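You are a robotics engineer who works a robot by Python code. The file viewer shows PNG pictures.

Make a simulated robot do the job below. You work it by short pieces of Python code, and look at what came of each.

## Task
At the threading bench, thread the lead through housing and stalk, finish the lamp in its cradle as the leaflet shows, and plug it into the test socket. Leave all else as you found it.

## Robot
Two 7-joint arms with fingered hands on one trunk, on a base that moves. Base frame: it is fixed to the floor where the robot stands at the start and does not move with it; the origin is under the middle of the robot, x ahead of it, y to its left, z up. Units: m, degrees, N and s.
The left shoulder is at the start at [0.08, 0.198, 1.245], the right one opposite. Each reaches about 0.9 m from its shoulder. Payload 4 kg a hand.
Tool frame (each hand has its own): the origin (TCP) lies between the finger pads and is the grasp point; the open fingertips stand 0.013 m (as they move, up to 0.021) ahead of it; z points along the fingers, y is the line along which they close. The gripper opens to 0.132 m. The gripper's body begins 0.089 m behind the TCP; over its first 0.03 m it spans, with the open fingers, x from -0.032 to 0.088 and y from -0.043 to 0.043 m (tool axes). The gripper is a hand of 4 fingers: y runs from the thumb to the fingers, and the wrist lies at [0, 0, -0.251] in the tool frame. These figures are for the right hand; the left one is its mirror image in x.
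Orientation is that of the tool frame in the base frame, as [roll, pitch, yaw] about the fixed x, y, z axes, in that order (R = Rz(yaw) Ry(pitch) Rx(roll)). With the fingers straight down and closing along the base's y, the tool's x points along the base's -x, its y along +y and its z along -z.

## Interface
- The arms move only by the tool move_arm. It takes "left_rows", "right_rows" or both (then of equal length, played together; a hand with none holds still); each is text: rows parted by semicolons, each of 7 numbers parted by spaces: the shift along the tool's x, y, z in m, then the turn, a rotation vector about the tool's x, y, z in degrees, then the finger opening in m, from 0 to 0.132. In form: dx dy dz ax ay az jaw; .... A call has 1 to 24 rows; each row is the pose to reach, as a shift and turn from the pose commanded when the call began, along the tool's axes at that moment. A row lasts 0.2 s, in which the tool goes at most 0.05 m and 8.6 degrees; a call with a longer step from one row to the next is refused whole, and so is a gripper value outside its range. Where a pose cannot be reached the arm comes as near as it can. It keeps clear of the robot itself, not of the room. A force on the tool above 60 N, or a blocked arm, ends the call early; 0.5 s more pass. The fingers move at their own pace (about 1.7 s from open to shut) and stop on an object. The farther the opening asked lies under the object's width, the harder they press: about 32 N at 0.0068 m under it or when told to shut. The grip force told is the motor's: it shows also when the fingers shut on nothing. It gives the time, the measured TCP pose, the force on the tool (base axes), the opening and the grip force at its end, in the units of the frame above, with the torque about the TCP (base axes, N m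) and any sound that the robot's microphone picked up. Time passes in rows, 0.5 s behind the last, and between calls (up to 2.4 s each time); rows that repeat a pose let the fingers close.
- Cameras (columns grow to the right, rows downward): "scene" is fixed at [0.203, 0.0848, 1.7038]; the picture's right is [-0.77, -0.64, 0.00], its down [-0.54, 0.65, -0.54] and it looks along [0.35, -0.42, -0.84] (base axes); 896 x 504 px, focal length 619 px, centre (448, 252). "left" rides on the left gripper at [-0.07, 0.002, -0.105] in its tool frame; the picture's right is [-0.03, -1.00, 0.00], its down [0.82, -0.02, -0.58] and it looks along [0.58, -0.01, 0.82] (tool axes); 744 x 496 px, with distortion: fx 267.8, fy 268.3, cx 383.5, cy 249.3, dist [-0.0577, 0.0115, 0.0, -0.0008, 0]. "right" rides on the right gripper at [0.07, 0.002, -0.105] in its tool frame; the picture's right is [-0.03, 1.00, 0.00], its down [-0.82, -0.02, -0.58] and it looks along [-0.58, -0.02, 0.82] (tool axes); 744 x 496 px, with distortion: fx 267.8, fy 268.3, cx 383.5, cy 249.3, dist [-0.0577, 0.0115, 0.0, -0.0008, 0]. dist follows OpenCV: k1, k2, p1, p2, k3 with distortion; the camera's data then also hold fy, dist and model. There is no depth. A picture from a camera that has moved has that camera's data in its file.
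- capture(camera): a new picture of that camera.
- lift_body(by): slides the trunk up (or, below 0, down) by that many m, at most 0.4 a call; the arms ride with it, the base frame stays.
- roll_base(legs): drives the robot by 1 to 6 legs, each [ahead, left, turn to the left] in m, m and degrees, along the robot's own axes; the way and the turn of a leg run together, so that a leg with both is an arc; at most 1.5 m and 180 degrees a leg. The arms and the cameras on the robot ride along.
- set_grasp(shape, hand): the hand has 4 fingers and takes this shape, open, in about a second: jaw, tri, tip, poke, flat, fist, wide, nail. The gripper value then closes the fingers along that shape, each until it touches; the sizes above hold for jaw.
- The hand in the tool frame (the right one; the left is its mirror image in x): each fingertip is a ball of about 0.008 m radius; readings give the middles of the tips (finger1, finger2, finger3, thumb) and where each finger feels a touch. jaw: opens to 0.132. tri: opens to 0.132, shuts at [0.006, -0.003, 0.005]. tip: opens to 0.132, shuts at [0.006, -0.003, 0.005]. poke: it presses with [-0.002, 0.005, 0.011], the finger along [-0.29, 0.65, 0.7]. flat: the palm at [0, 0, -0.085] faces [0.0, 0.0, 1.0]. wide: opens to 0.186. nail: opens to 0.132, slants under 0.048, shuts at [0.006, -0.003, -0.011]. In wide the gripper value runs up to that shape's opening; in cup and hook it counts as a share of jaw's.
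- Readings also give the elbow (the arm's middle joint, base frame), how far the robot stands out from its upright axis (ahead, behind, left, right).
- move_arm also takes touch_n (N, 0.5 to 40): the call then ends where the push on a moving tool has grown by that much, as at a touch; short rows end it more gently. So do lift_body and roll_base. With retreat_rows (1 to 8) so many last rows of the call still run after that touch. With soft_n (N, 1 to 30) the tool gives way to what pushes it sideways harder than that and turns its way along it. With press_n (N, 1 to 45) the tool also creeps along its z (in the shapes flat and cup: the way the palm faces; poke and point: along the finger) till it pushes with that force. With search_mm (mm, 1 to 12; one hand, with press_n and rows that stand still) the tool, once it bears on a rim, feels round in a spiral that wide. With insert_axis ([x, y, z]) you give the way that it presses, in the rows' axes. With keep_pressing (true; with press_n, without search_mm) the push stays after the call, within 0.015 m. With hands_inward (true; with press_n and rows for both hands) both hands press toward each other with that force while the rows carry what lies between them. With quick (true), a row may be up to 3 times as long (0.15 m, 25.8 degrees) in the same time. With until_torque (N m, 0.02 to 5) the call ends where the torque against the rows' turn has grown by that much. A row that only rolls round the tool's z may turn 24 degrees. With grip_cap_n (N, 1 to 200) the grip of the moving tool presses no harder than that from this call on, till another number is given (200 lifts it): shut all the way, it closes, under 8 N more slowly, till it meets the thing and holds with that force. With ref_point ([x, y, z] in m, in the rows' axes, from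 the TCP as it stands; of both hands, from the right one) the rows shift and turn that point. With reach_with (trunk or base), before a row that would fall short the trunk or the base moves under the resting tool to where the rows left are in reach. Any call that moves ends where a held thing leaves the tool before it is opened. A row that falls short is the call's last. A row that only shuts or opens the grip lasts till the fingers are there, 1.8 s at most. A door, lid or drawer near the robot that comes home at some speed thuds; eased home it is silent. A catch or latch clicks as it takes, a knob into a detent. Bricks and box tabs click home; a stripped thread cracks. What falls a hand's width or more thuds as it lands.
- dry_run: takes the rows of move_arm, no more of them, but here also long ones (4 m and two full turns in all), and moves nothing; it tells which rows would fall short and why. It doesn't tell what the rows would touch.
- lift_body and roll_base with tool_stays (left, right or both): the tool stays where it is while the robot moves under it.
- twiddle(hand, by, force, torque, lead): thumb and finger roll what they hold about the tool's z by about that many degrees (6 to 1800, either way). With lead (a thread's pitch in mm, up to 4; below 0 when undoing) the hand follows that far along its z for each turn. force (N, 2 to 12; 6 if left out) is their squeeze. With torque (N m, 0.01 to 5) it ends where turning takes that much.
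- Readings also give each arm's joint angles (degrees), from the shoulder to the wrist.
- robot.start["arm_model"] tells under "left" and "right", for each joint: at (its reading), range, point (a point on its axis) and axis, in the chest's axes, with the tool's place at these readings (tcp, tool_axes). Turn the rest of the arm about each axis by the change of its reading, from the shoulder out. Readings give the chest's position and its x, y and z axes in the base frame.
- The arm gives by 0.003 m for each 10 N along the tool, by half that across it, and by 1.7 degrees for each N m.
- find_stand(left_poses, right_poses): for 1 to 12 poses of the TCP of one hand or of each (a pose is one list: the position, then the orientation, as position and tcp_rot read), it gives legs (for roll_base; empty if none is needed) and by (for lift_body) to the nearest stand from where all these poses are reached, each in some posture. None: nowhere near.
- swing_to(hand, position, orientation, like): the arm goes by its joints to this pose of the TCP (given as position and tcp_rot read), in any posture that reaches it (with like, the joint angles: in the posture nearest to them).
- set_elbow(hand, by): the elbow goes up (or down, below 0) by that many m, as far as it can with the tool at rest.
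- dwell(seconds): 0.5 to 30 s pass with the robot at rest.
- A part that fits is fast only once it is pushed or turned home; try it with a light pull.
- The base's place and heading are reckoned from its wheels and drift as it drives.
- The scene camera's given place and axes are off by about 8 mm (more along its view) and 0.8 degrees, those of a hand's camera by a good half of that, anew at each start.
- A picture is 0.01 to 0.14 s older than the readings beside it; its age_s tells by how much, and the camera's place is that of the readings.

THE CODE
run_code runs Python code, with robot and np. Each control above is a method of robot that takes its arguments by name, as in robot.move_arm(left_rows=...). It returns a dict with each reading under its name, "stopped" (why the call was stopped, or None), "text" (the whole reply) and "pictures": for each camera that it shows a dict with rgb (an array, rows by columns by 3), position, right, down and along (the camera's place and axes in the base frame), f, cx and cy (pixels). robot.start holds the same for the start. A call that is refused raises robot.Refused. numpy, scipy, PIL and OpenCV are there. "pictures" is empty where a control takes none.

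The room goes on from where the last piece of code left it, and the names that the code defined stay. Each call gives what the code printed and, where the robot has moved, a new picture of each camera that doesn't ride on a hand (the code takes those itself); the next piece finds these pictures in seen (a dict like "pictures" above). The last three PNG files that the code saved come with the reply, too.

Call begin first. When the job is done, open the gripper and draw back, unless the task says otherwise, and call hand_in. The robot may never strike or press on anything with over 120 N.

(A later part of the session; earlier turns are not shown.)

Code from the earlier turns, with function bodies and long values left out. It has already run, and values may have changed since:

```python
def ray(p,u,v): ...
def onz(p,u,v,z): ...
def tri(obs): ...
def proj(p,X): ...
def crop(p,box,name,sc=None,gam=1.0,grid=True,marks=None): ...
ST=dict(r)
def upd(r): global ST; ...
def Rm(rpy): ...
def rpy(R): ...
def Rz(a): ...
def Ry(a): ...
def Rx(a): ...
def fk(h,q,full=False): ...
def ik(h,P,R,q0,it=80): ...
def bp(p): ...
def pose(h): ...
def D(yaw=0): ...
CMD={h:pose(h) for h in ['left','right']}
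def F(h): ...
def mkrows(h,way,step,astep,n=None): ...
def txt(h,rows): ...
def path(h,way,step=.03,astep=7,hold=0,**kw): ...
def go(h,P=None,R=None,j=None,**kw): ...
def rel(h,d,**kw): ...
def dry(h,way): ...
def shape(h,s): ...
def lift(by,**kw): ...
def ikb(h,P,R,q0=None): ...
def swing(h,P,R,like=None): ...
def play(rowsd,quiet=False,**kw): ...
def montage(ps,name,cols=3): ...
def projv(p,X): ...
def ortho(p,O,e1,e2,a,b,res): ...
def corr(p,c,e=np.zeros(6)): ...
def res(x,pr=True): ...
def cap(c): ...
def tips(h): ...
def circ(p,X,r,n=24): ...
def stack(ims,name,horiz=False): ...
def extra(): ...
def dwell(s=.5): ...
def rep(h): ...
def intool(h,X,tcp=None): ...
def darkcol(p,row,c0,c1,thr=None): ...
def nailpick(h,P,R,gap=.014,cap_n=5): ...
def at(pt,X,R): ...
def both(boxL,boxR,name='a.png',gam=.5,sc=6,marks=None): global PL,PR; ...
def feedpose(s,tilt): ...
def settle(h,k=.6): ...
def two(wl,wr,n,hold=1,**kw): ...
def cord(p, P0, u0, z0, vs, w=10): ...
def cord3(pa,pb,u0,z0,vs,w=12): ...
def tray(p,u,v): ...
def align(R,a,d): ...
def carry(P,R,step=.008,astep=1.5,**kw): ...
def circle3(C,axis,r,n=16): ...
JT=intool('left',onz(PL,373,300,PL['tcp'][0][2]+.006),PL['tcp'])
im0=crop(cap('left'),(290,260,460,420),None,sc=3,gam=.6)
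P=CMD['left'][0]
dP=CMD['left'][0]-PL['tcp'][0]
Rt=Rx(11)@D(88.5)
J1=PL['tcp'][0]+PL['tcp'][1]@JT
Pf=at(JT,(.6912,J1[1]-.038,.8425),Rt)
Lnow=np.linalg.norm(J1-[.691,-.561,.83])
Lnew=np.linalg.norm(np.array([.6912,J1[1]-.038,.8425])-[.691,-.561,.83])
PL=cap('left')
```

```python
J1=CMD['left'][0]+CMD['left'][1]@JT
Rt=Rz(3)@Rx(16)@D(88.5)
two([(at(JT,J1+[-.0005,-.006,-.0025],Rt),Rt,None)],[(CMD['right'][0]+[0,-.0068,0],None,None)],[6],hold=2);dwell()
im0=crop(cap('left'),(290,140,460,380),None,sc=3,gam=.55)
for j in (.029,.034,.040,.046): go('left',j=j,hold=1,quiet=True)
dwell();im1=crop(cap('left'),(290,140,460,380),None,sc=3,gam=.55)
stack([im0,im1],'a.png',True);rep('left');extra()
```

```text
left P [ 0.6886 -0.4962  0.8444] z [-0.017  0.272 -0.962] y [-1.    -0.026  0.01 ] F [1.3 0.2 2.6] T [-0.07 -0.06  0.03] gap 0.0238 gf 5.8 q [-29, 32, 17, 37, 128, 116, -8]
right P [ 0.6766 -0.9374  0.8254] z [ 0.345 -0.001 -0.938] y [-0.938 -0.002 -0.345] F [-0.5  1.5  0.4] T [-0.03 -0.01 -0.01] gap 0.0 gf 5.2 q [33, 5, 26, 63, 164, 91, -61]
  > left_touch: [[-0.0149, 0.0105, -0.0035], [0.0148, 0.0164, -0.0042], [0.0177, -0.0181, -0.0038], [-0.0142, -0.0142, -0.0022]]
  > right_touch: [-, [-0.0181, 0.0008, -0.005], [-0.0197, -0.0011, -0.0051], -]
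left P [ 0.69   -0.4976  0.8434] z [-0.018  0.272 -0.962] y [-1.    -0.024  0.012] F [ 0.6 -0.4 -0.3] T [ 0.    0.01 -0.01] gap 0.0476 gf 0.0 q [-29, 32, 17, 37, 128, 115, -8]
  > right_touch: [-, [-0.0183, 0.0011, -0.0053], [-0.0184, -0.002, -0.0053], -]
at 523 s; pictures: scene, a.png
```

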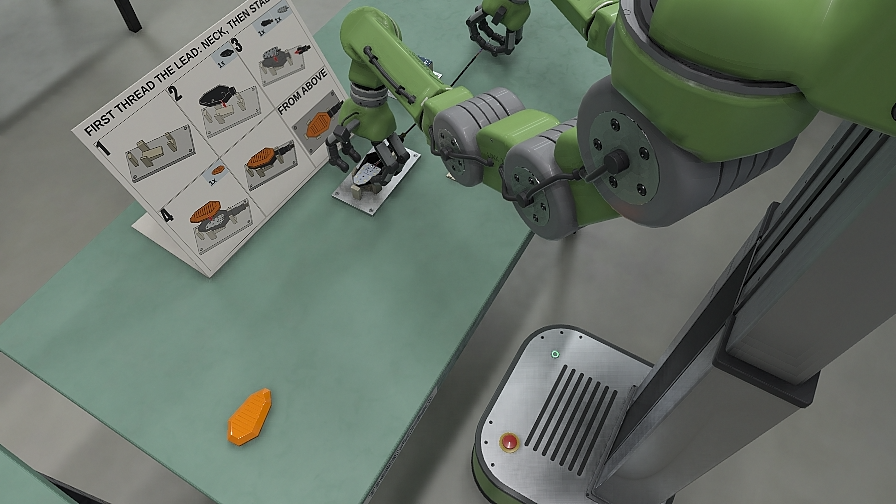

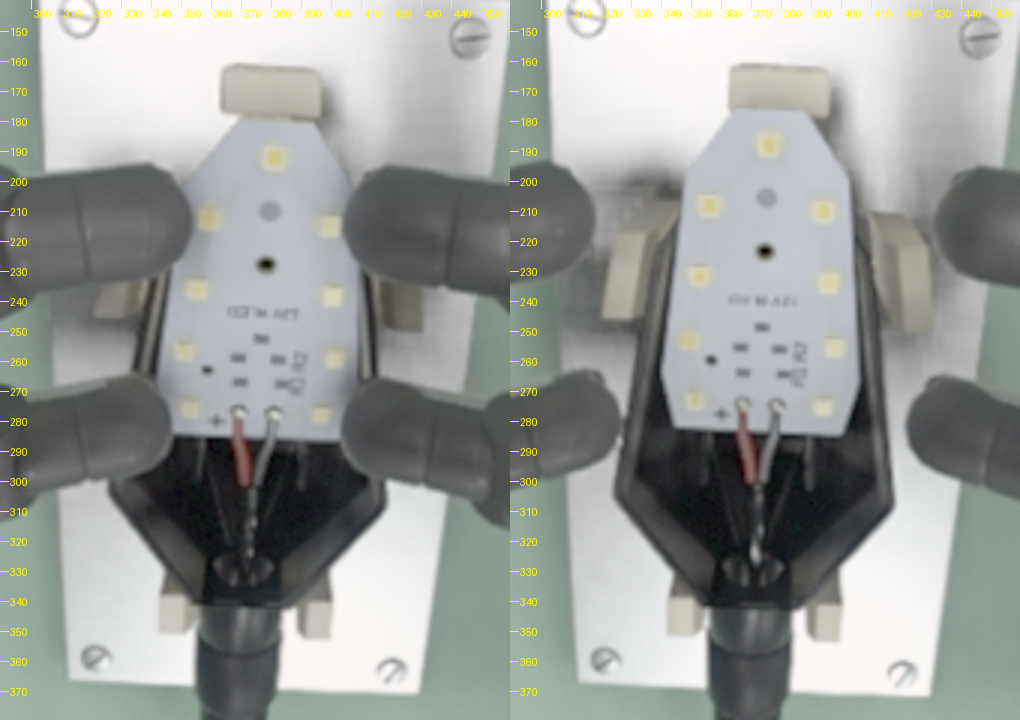

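```python
rel('left',(0,0,.02),step=.005,quiet=True)
go('left',(.690,-.572,.858),D(90),j=.046,step=.01,astep=3,hold=2,quiet=True);settle('left')
ims=[crop(cap('left'),(300,0,450,260),None,sc=2,gam=.55)]
for k in range(4):
    rel('right',(0,-.004,0),step=.001,hold=2,quiet=True);ims.append(crop(cap('left'),(300,0,450,260),None,sc=2,gam=.55))
rep('right');extra();stack(ims,'a.png',True)
```

```text
right P [ 0.6768 -0.9528  0.8262] z [ 0.347  0.001 -0.938] y [-0.938 -0.002 -0.347] F [-0.1 -1.   0.3] T [ 0.01  0.02 -0.01] gap 0.0 gf 5.1 q [34, 8, 23, 64, 164, 93, -63]
  > right_touch: [-, [-0.0183, 0.0018, -0.0045], [-0.0185, -0.0007, -0.005], -]
at 532 s; pictures: scene, a.png
```

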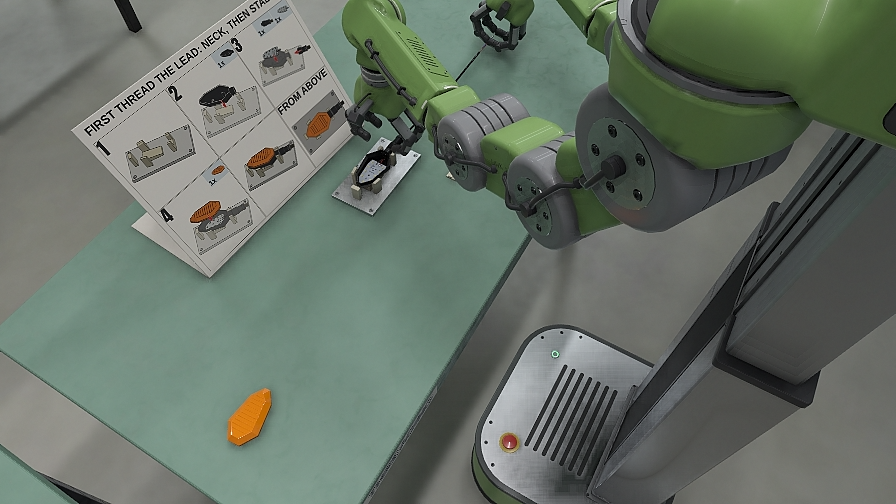

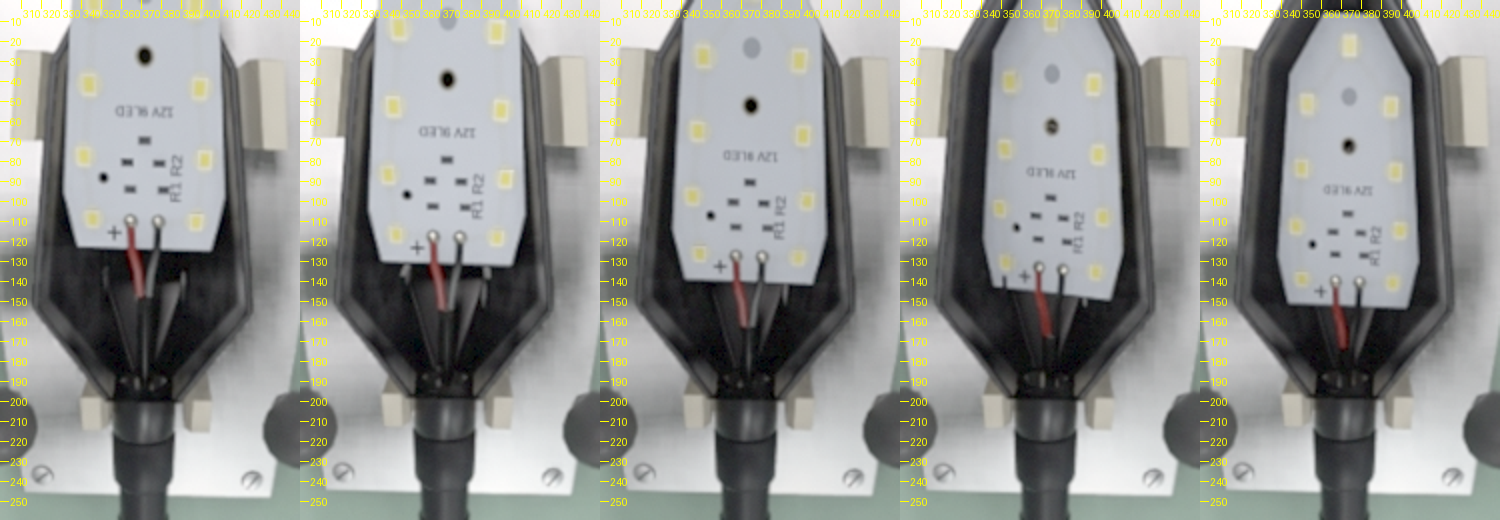

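```python
go('left',(.690,-.555,.858),D(90),hold=2,quiet=True);dwell();V1=cap('left')
go('left',(.690,-.49,.862),D(90),hold=2,quiet=True);dwell();V2=cap('left')
stack([crop(V1,(305,10,445,240),None,sc=4,gam=.5),crop(V2,(305,130,445,360),None,sc=4,gam=.5)],'a.png',True)
```

```text
at 536 s; pictures: scene, a.png
```

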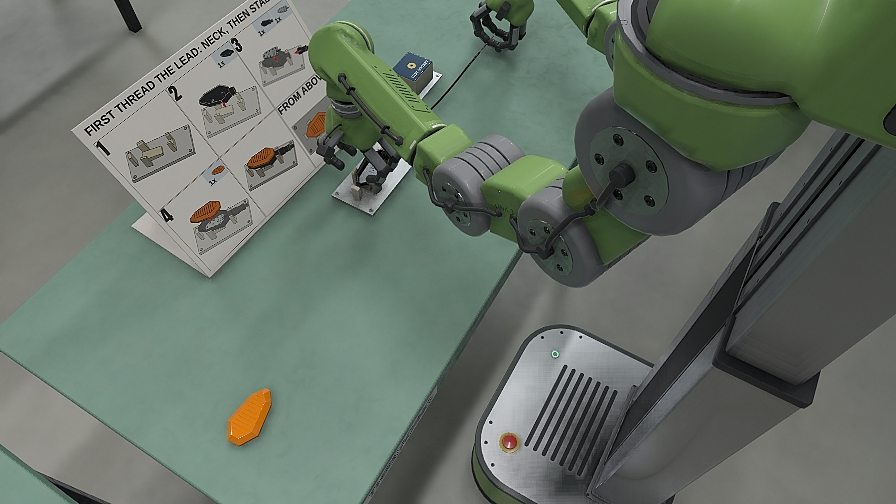

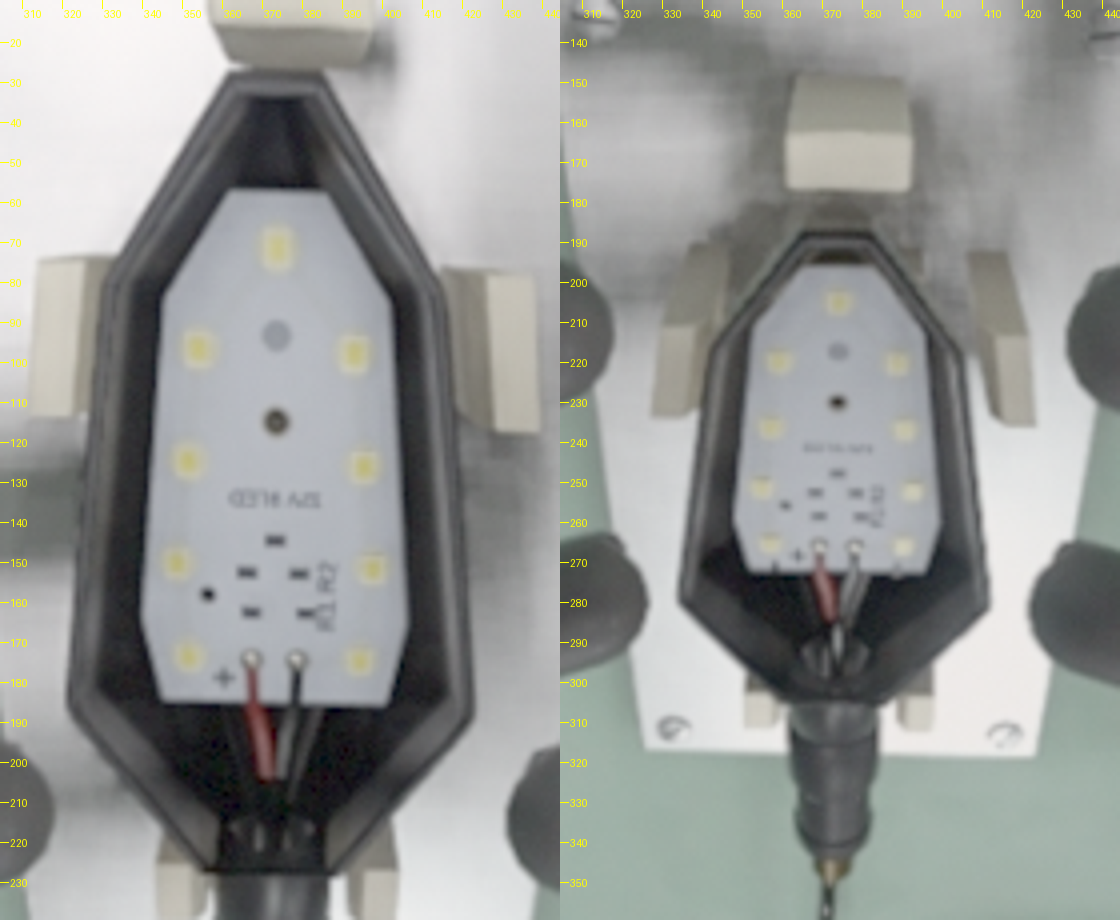

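```python
for nm,a,b in [('nose',(373.5,27),(373.5,186.5)),('cnear',(321,186.5),(333.7,279)),('cfar',(423,188),(412,281)),('hole',(373.4,114.7),(373.8,230)),('btip',(374,56.5),(374,195.7)),('brearN',(344.5,185),(352,272)),('brearF',(401.5,186),(395.3,272.7)),('post',(377,26.5),(376.7,176.5))]:
    print(nm,tri([(V1,*a),(V2,*b)]))
crop(V1,(355,98,392,132),'a.png',sc=20,gam=.5)
```

```text
nose (array([ 0.6902, -0.4731,  0.8403]), [0.0004, 0.0004])
cnear (array([ 0.6639, -0.5382,  0.8384]), [0.0007, 0.0007])
cfar (array([ 0.7155, -0.5375,  0.8398]), [0.0004, 0.0004])
hole (array([ 0.6901, -0.5054,  0.8297]), [0.0005, 0.0005])
btip (array([ 0.6902, -0.4823,  0.8309]), [0.0005, 0.0005])
brearN (array([ 0.6745, -0.5419,  0.8265]), [0.0009, 0.0009])
brearF (array([ 0.7055, -0.542 ,  0.8263]), [0.0003, 0.0003])
post (array([ 0.6915, -0.4718,  0.8292]), [0.0006, 0.0006])
at 536 s; pictures: a.png
```

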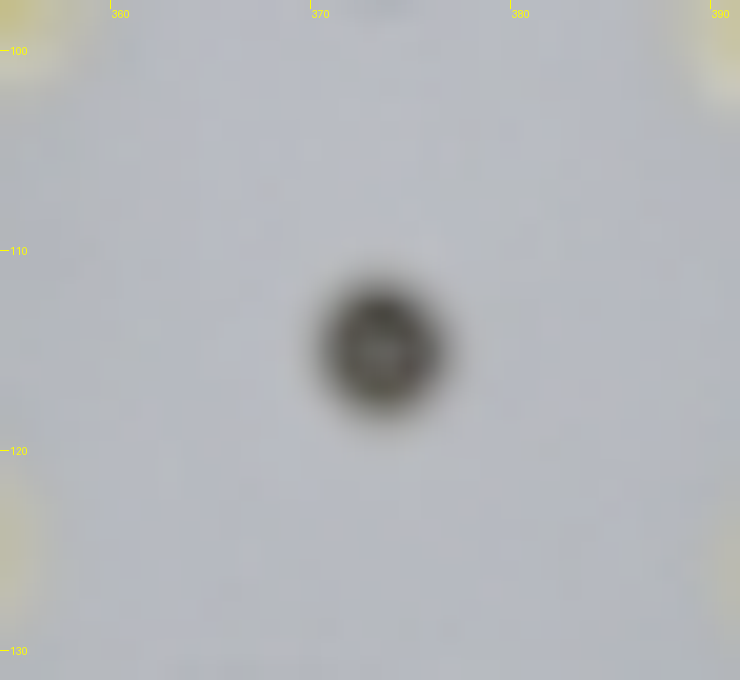

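```python
go('left',(.66,-.47,.92),D(90),quiet=True)
shape('left','poke');dwell(1);print(ST['left_fingertips'],ST['left_finger_gap'])
p=cap('left');crop(p,(0,0,744,496),'a.png',sc=2,gam=.7,marks=tips('left'))
```

```text
[[-0.0185, 0.01, -0.0338], [0.0178, 0.0114, -0.0321], [0.0183, -0.011, -0.0335], [0.0002, 0.0002, 0.0047]] 0.0
at 539 s; pictures: scene, a.png
```

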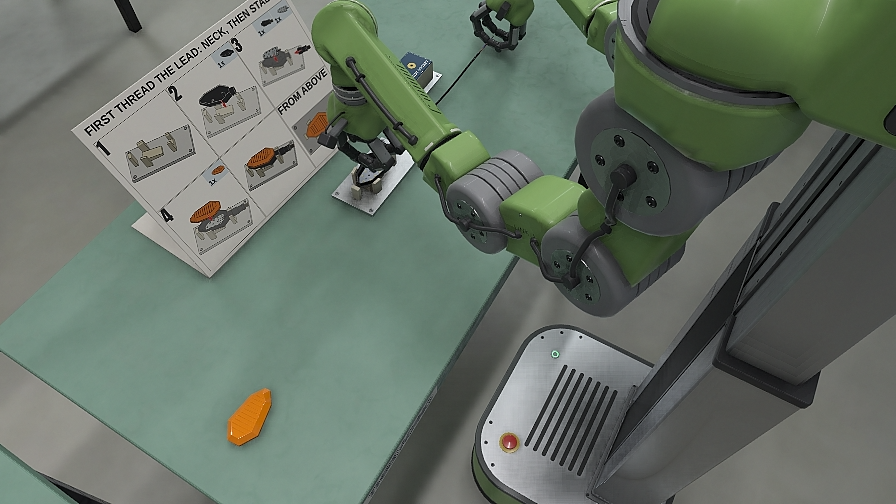

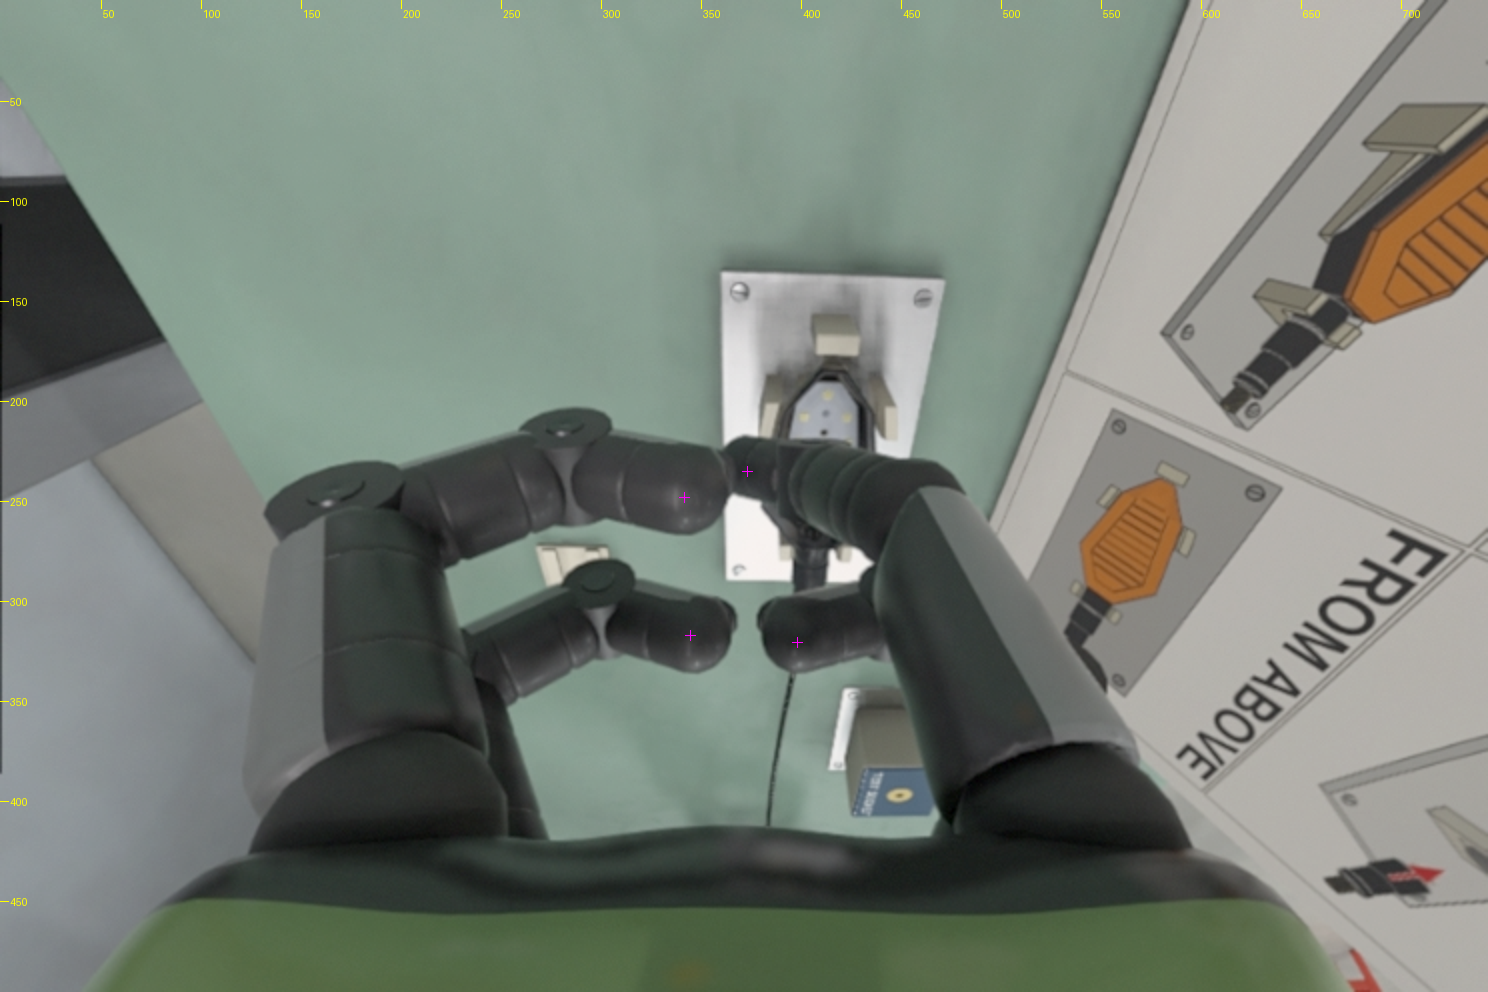

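```python
Rp=Ry(-15)@D(90);pk=np.array([0,0,.005])
go('left',at(pk,(.6902,-.513,.862),Rp),Rp,step=.012,astep=4,hold=1,quiet=True);settle('left')
go('left',at(pk,(.6902,-.513,.845),Rp),Rp,step=.005,hold=1,quiet=True);settle('left');rep('left')
im0=crop(cap('left'),(280,120,470,350),None,sc=3,gam=.6)
go('left',at(pk,(.6902,-.513,.830),Rp),Rp,step=.001,touch_n=6);dwell();rep('left');extra();print(tips('left')[3])
stack([im0,crop(cap('left'),(280,120,470,350),None,sc=3,gam=.6)],'a.png',True)
```

```text
left P [ 0.6894 -0.5119  0.8498] z [ 0.255 -0.003 -0.967] y [-0.967  0.006 -0.255] F [-0.3  0.5 -0.6] T [-0.01  0.01  0.01] gap 0.0 gf 0.0 q [-27, 7, 29, 63, 141, 103, -6]
STOPPED stopped in row 9 (left hand): the force on the tool changed by as much as was asked; the commanded pose now lies on the row's line, as far along as the tool got
left P [ 0.6903 -0.512   0.8461] z [ 0.259 -0.003 -0.966] y [-0.966  0.006 -0.259] F [-0.6  0.3  0.6] T [-0.01  0.02  0.02] gap 0.0 gf 0.0 q [-27, 7, 28, 63, 142, 102, -5]
  > left_touch: [-, -, -, [-0.002, -0.0016, 0.0161]]
  > right_touch: [-, [-0.0172, 0.0009, -0.0051], [-0.0193, -0.0011, -0.0052], -]
  > stopped in row 9 (left hand): the force on the tool changed by as much as was asked; the commanded pose now lies on the row's line, as far along as the tool got
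left P [ 0.6907 -0.5119  0.8456] z [ 0.259 -0.003 -0.966] y [-0.966  0.006 -0.259] F [-1.   0.8  1.2] T [-0.03 -0.04  0.  ] gap 0.0 gf 0.0 q [-27, 7, 28, 63, 142, 102, -5]
  > left_touch: [-, -, -, [-0.0007, 0.0, 0.0159]]
  > right_touch: [-, [-0.0174, 0.0013, -0.0042], [-0.0192, -0.0013, -0.0056], -]
[ 0.6929 -0.5119  0.8414]
at 547 s; pictures: scene, a.png
```

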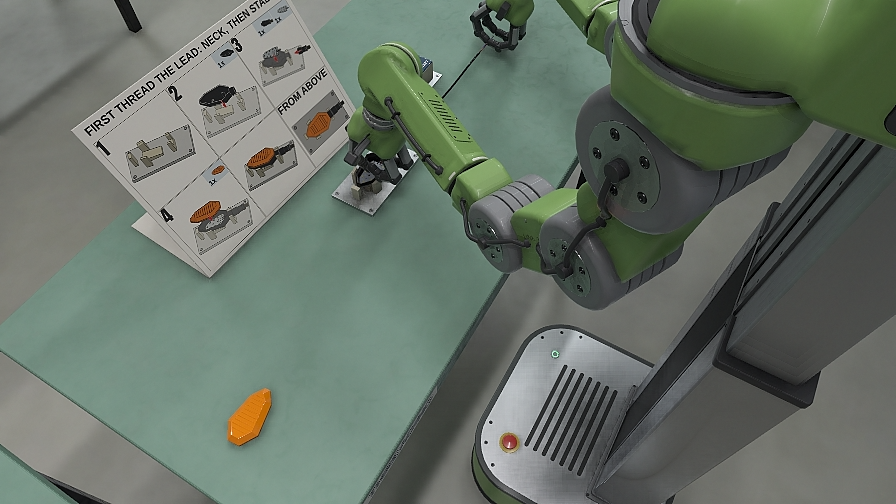

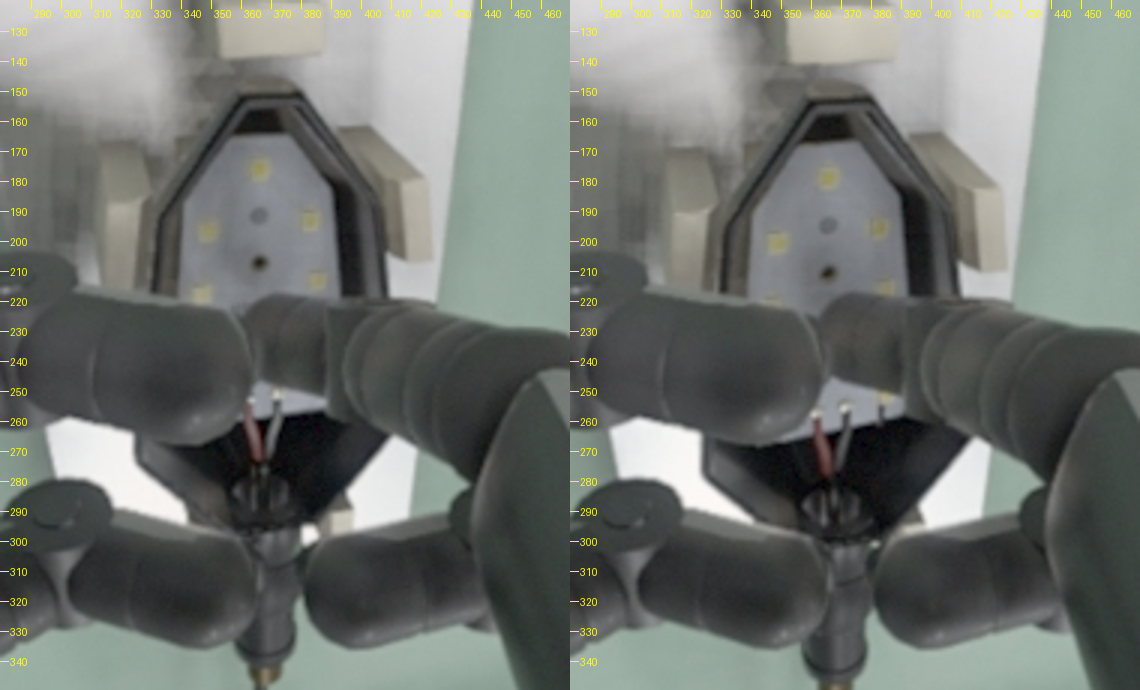

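```python
rel('left',(0,0,.005),step=.002,quiet=True)
P=pose('left')[0];CMD['left']=pose('left')
go('left',(.6865,-.5045,.851),step=.003,hold=2,quiet=True);settle('left');rep('left')
im0=crop(cap('left'),(280,120,470,350),None,sc=3,gam=.6)
rel('left',(0,0,-.012),step=.001,touch_n=12);dwell();rep('left');extra();print(tips('left')[3])
stack([im0,crop(cap('left'),(280,120,470,350),None,sc=3,gam=.6)],'a.png',True)
```

```text
left P [ 0.6876 -0.5043  0.8507] z [ 0.259 -0.002 -0.966] y [-0.966  0.007 -0.259] F [-0.3 -0.1 -0.9] T [0.01 0.01 0.05] gap 0.0 gf 0.1 q [-26, 5, 29, 65, 141, 103, -7]
STOPPED stopped in row 12 (left hand): the force on the tool changed by as much as was asked; the commanded pose now lies on the row's line, as far along as the tool got
left P [ 0.6881 -0.5056  0.8472] z [ 0.267 -0.002 -0.964] y [-0.964  0.001 -0.267] F [-1.  -0.2  3.4] T [-0.03  0.02  0.01] gap 0.0 gf 0.0 q [-26, 5, 29, 64, 142, 102, -6]
  > left_touch: [-, -, -, [-0.002, 0.0003, 0.0164]]
  > right_touch: [-, [-0.0176, 0.0004, -0.0051], [-0.0188, -0.0007, -0.0047], -]
  > stopped in row 12 (left hand): the force on the tool changed by as much as was asked; the commanded pose now lies on the row's line, as far along as the tool got
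left P [ 0.6869 -0.5052  0.8462] z [ 0.267 -0.002 -0.964] y [-0.964 -0.    -0.267] F [0.3 0.4 2.3] T [-0.   -0.01 -0.02] gap 0.0 gf 0.0 q [-26, 5, 29, 65, 142, 102, -6]
  > left_touch: [-, -, -, [-0.0023, -0.0013, 0.016]]
  > right_touch: [-, [-0.0188, 0.001, -0.0043], [-0.0192, -0.0009, -0.005], -]
[ 0.6893 -0.5047  0.8412]
at 553 s; pictures: scene, a.png
```

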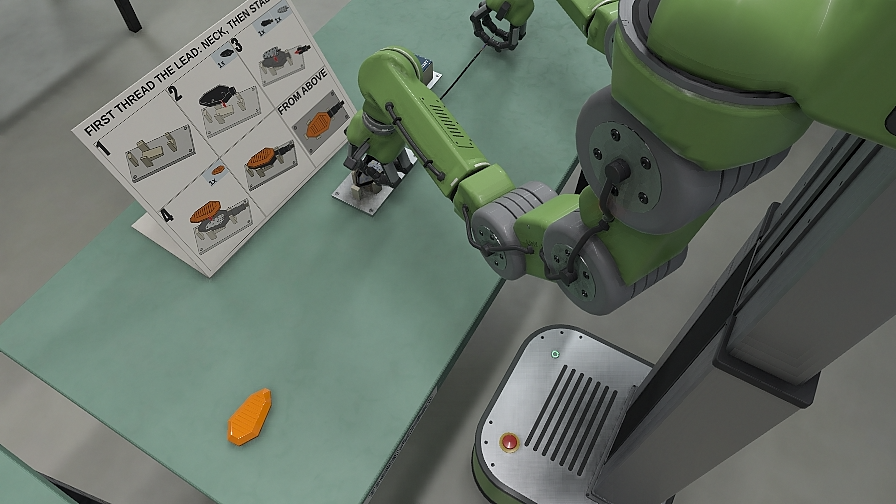

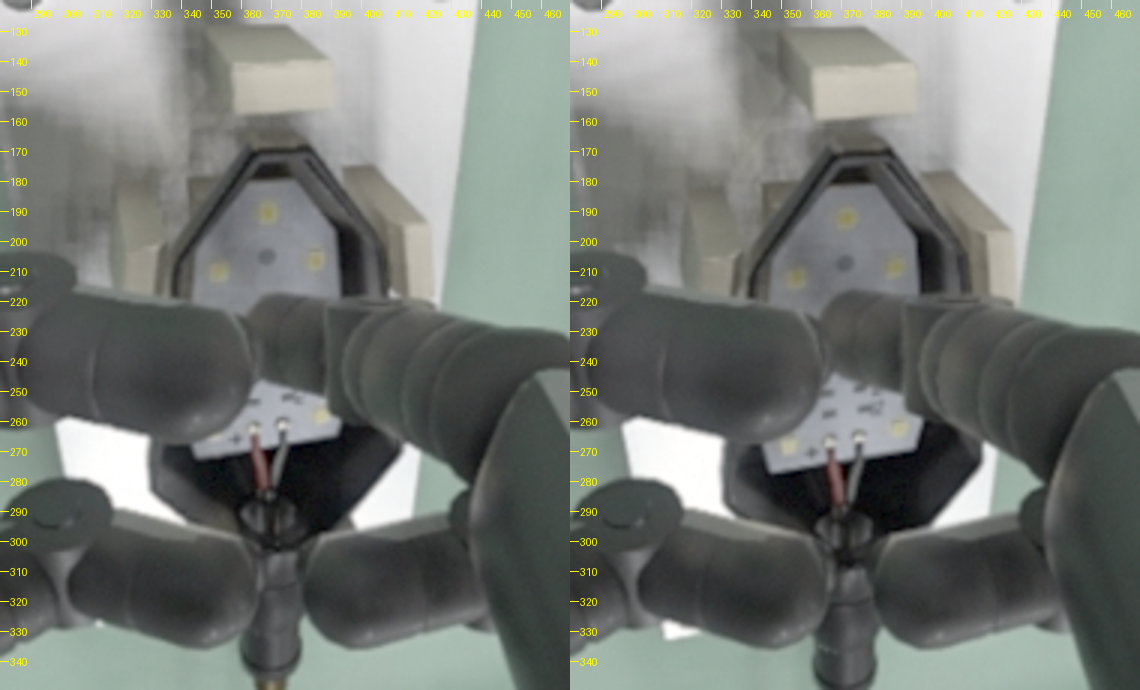

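```python
go('left',hold=9,press_n=14,insert_axis=[float(x) for x in CMD['left'][1].T@[0,0,-1]]);print(tips('left')[3]);print(ST['text'][-300:])
im0=crop(cap('left'),(280,120,470,350),'a.png',sc=4,gam=.6)
```

```text
left P [ 0.689  -0.5039  0.8456] z [ 0.266  0.    -0.964] y [-0.964 -0.    -0.266] F [-0.6  0.2 13.6] T [ 0.08 -0.03  0.03] gap 0.0 gf 0.2 q [-26, 6, 28, 64, 142, 102, -5]
  > left_touch: [-, -, -, [-0.0012, 0.0012, 0.0154]]
  > right_touch: [-, [-0.0175, 0.0012, -0.0052], [-0.019, -0.0009, -0.0048], -]
[ 0.6909 -0.5038  0.8404]
 of: [170.0, -180.0]
trunk travel left (down, up): [-0.775, 0.065]
robot x, y, heading: [0.2262, -0.4705, 9.9]
stands out: [0.607, 0.275, 0.287, 0.546]
chest position: [0.2241, -0.4723, 1.3659]
chest axes: [[0.9847, 0.1743, -0.0007], [-0.1743, 0.9847, 0.0011], [0.0008, -0.0009, 1.0]]
stops so far: 1
at 556 s; pictures: scene, a.png
```

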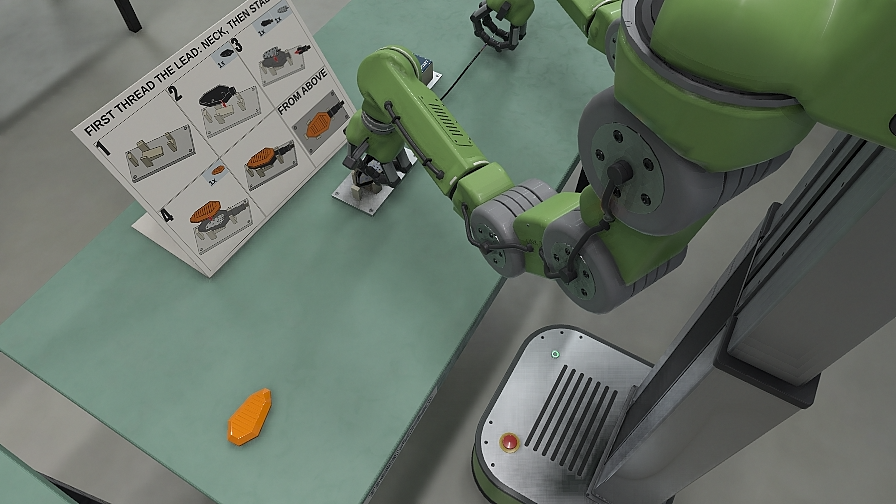

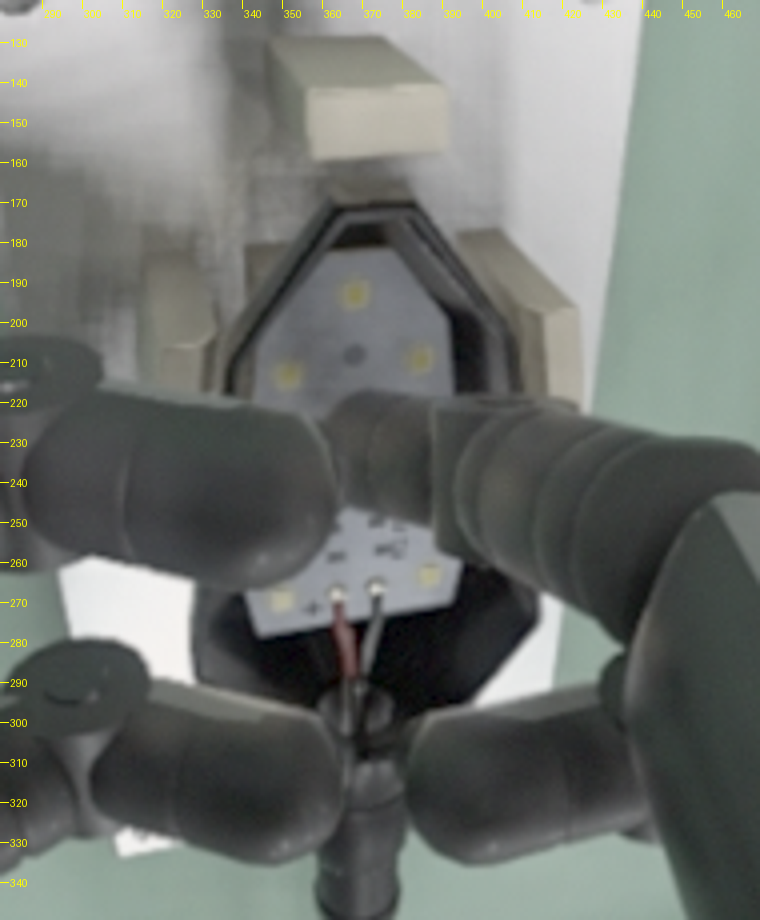

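```python
rel('left',(0,0,.008),step=.002,quiet=True)
go('left',(.685,-.52,.885),D(90),step=.008,astep=4,quiet=True)
shape('left','jaw')
go('left',(.690,-.555,.860),D(90),hold=2,quiet=True);dwell();V1=cap('left')
go('left',(.690,-.49,.862),D(90),hold=2,quiet=True);dwell();V2=cap('left')
go('left',(.64,-.50,.875),D(140),quiet=True)
go('left',(.645,-.515,.865),D(175),hold=2,quiet=True);dwell();V3=cap('left')
stack([crop(V1,(305,10,445,240),None,sc=4,gam=.5),crop(V2,(305,130,445,360),None,sc=4,gam=.5)],'a.png',True)
crop(V3,(220,190,480,330),'b.png',sc=5,gam=.5)
```

```text
OFF left [-0.0014 -0.0013 -0.0081]
OFF left [-0.0016  0.0005 -0.008 ]
OFF left [-0.0035  0.0001 -0.0071]
OFF left [-0.0038 -0.0004 -0.0067]
OFF left [-0.0024 -0.0004 -0.0062]
OFF left [-0.0019 -0.0006 -0.0071]
at 567 s; pictures: scene, a.png, b.png
```

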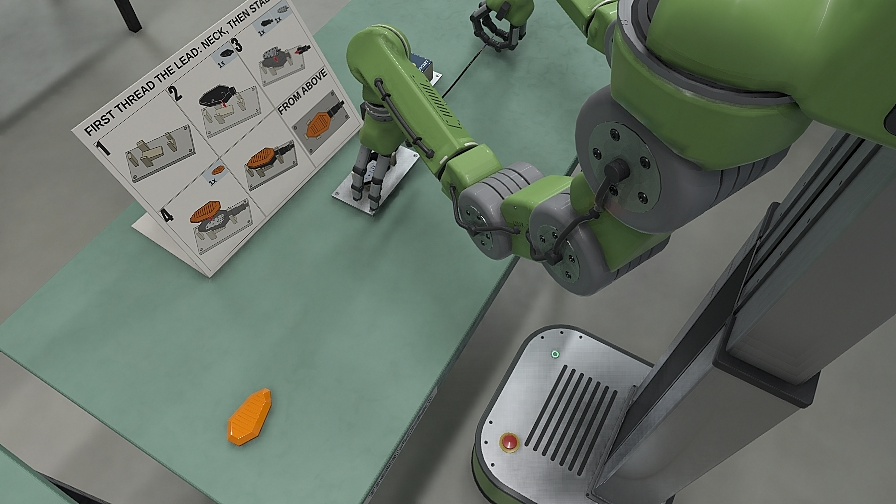

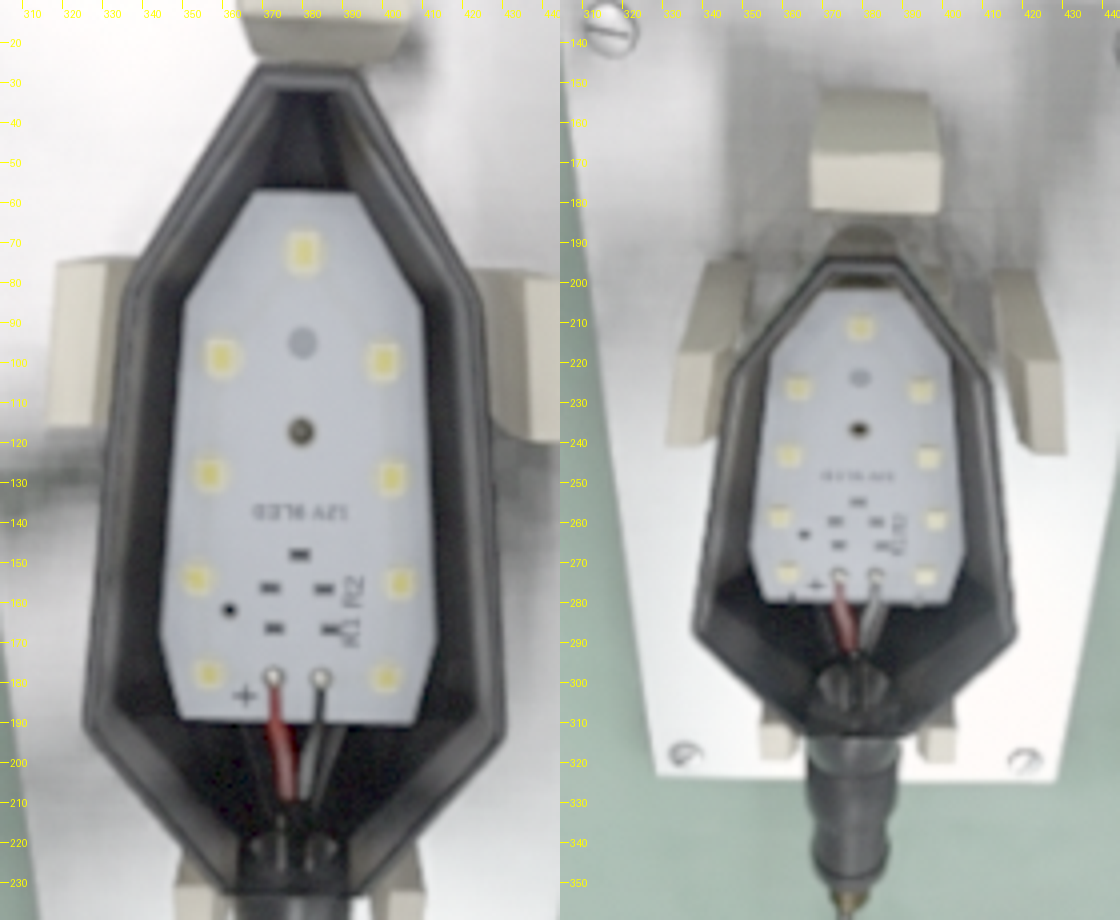

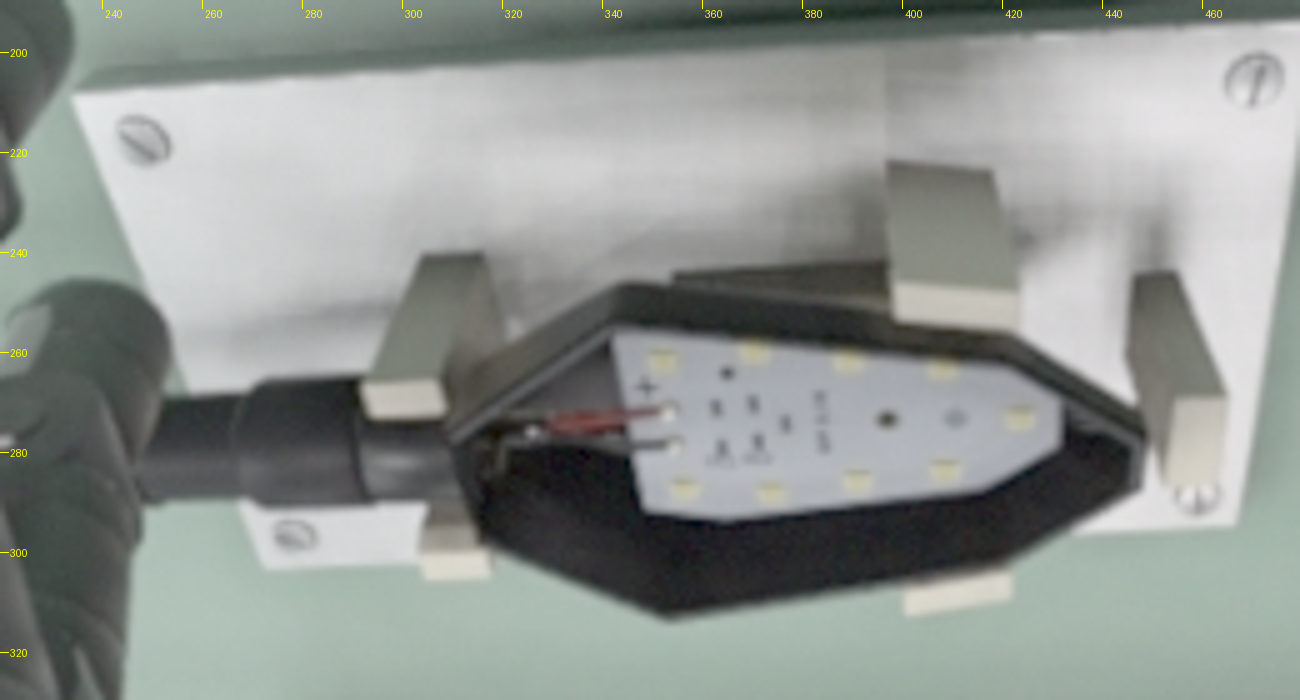

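```python
settle('left',1)
go('left',(.65,-.50,.90),D(150),quiet=True)
go('left',(.67,-.50,.90),D(90),quiet=True)
shape('left','poke')
go('left',(.6868,-.5050,.87),Rp,step=.012,astep=4,hold=1,quiet=True);settle('left',.8)
go('left',(.6868,-.5050,.852),Rp,step=.005,hold=1,quiet=True);settle('left');rep('left')
rel('left',(0,0,-.010),step=.001,touch_n=4,quiet=True)
go('left',hold=12,press_n=24,insert_axis=[float(x) for x in CMD['left'][1].T@[0,0,-1]]);print(tips('left')[3])
im0=crop(cap('left'),(280,120,470,350),'a.png',sc=4,gam=.6)
rel('left',(0,0,.035),step=.004,hold=1,quiet=True);extra();settle('left',1);rep('left')
```

```text
left P [ 0.6874 -0.5045  0.851 ] z [ 0.261  0.003 -0.965] y [-0.965  0.001 -0.261] F [ 0.6  0.8 -0.3] T [ 0.02 -0.01  0.  ] gap 0.0 gf 0.0 q [-26, 5, 30, 64, 141, 104, -6]
STOPPED stopped in row 9 (left hand): the force on the tool changed by as much as was asked; the commanded pose now lies on the row's line, as far along as the tool got
left P [ 0.6882 -0.5072  0.8455] z [ 0.276 -0.004 -0.961] y [-0.961  0.001 -0.276] F [-4.  -1.3 24.3] T [-0.02 -0.03  0.01] gap 0.0 gf 0.1 q [-26, 6, 28, 64, 142, 100, -5]
  > left_touch: [-, -, -, [-0.0008, 0.001, 0.015]]
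  > right_touch: [-, [-0.0176, 0.001, -0.0067], [-0.0195, -0.0012, -0.0052], -]
[ 0.6885 -0.5067  0.8402]
OFF left [-0.0008  0.0016 -0.0145]
  > right_touch: [-, [-0.0178, 0.0012, -0.0059], [-0.0186, -0.0009, -0.005], -]
left P [ 0.6876 -0.5057  0.8658] z [ 0.261  0.005 -0.965] y [-0.965  0.001 -0.261] F [-0.1 -0.6 -0.2] T [0.   0.   0.01] gap 0.0 gf 0.0 q [-26, 5, 32, 65, 139, 106, -8]
at 584 s; pictures: scene, a.png
```

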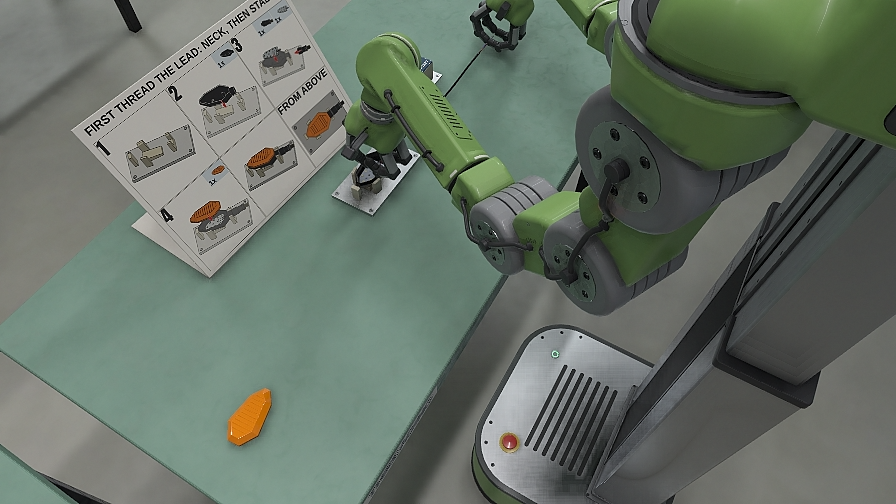

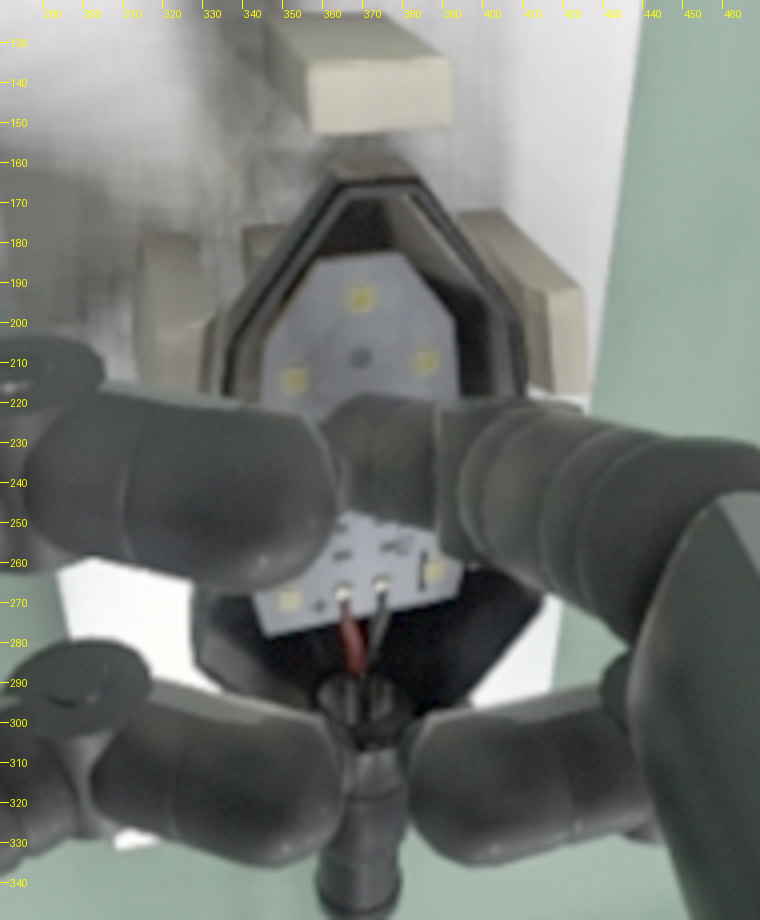

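```python
go('left',(.690,-.565,.868),D(90),step=.01,astep=4,hold=2,quiet=True);dwell();V1=cap('left')
crop(V1,(305,0,445,220),'a.png',sc=5,gam=.5)
```

```text
at 587 s; pictures: scene, a.png
```

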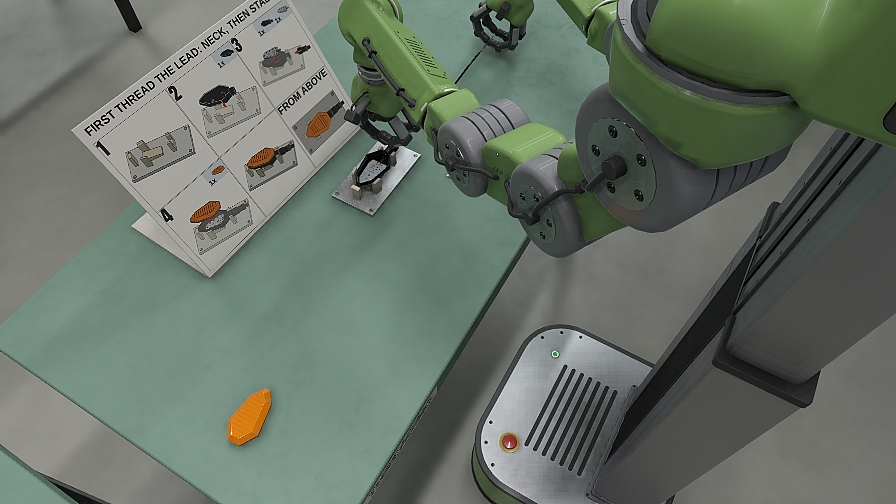

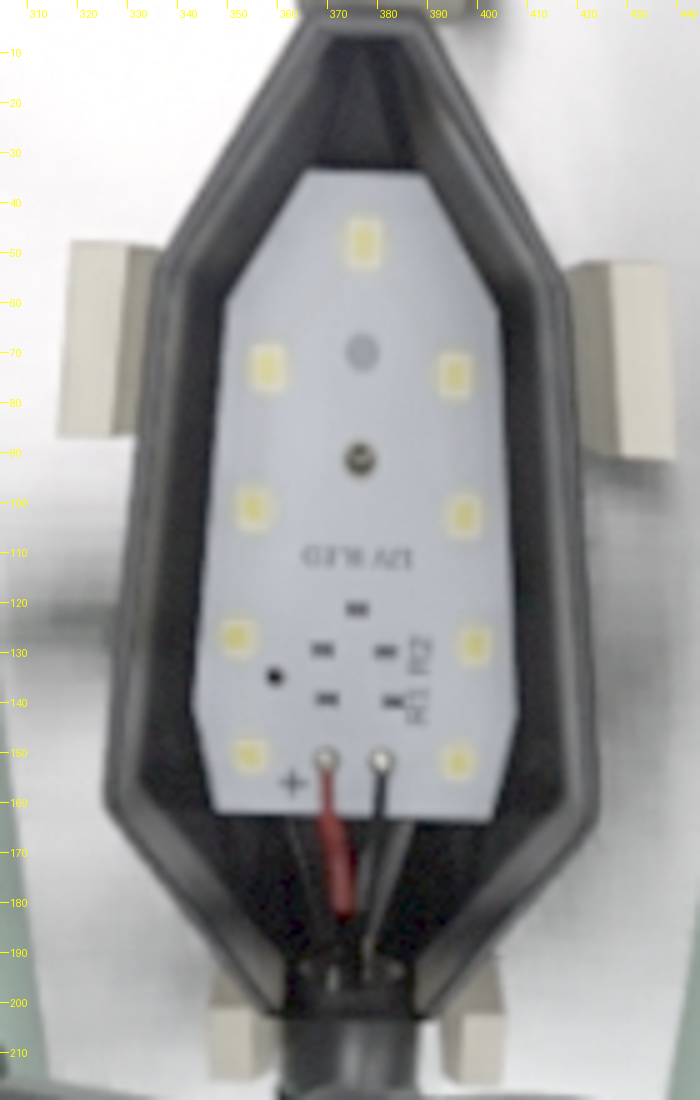

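```python
h_=onz(V1,376.5,91.3,.8297);c1=onz(V1,325.3,160.5,.8392);c2=onz(V1,424.5,163,.8392);print(h_,c1,c2,h_-(c1+c2)/2)
crop(V1,(362,77,392,107),'a.png',sc=24,gam=.6)
```

```text
[ 0.6895 -0.5053  0.8297] [ 0.6634 -0.5367  0.8392] [ 0.715  -0.5369  0.8392] [ 0.0003  0.0316 -0.0095]
at 587 s; pictures: a.png
```

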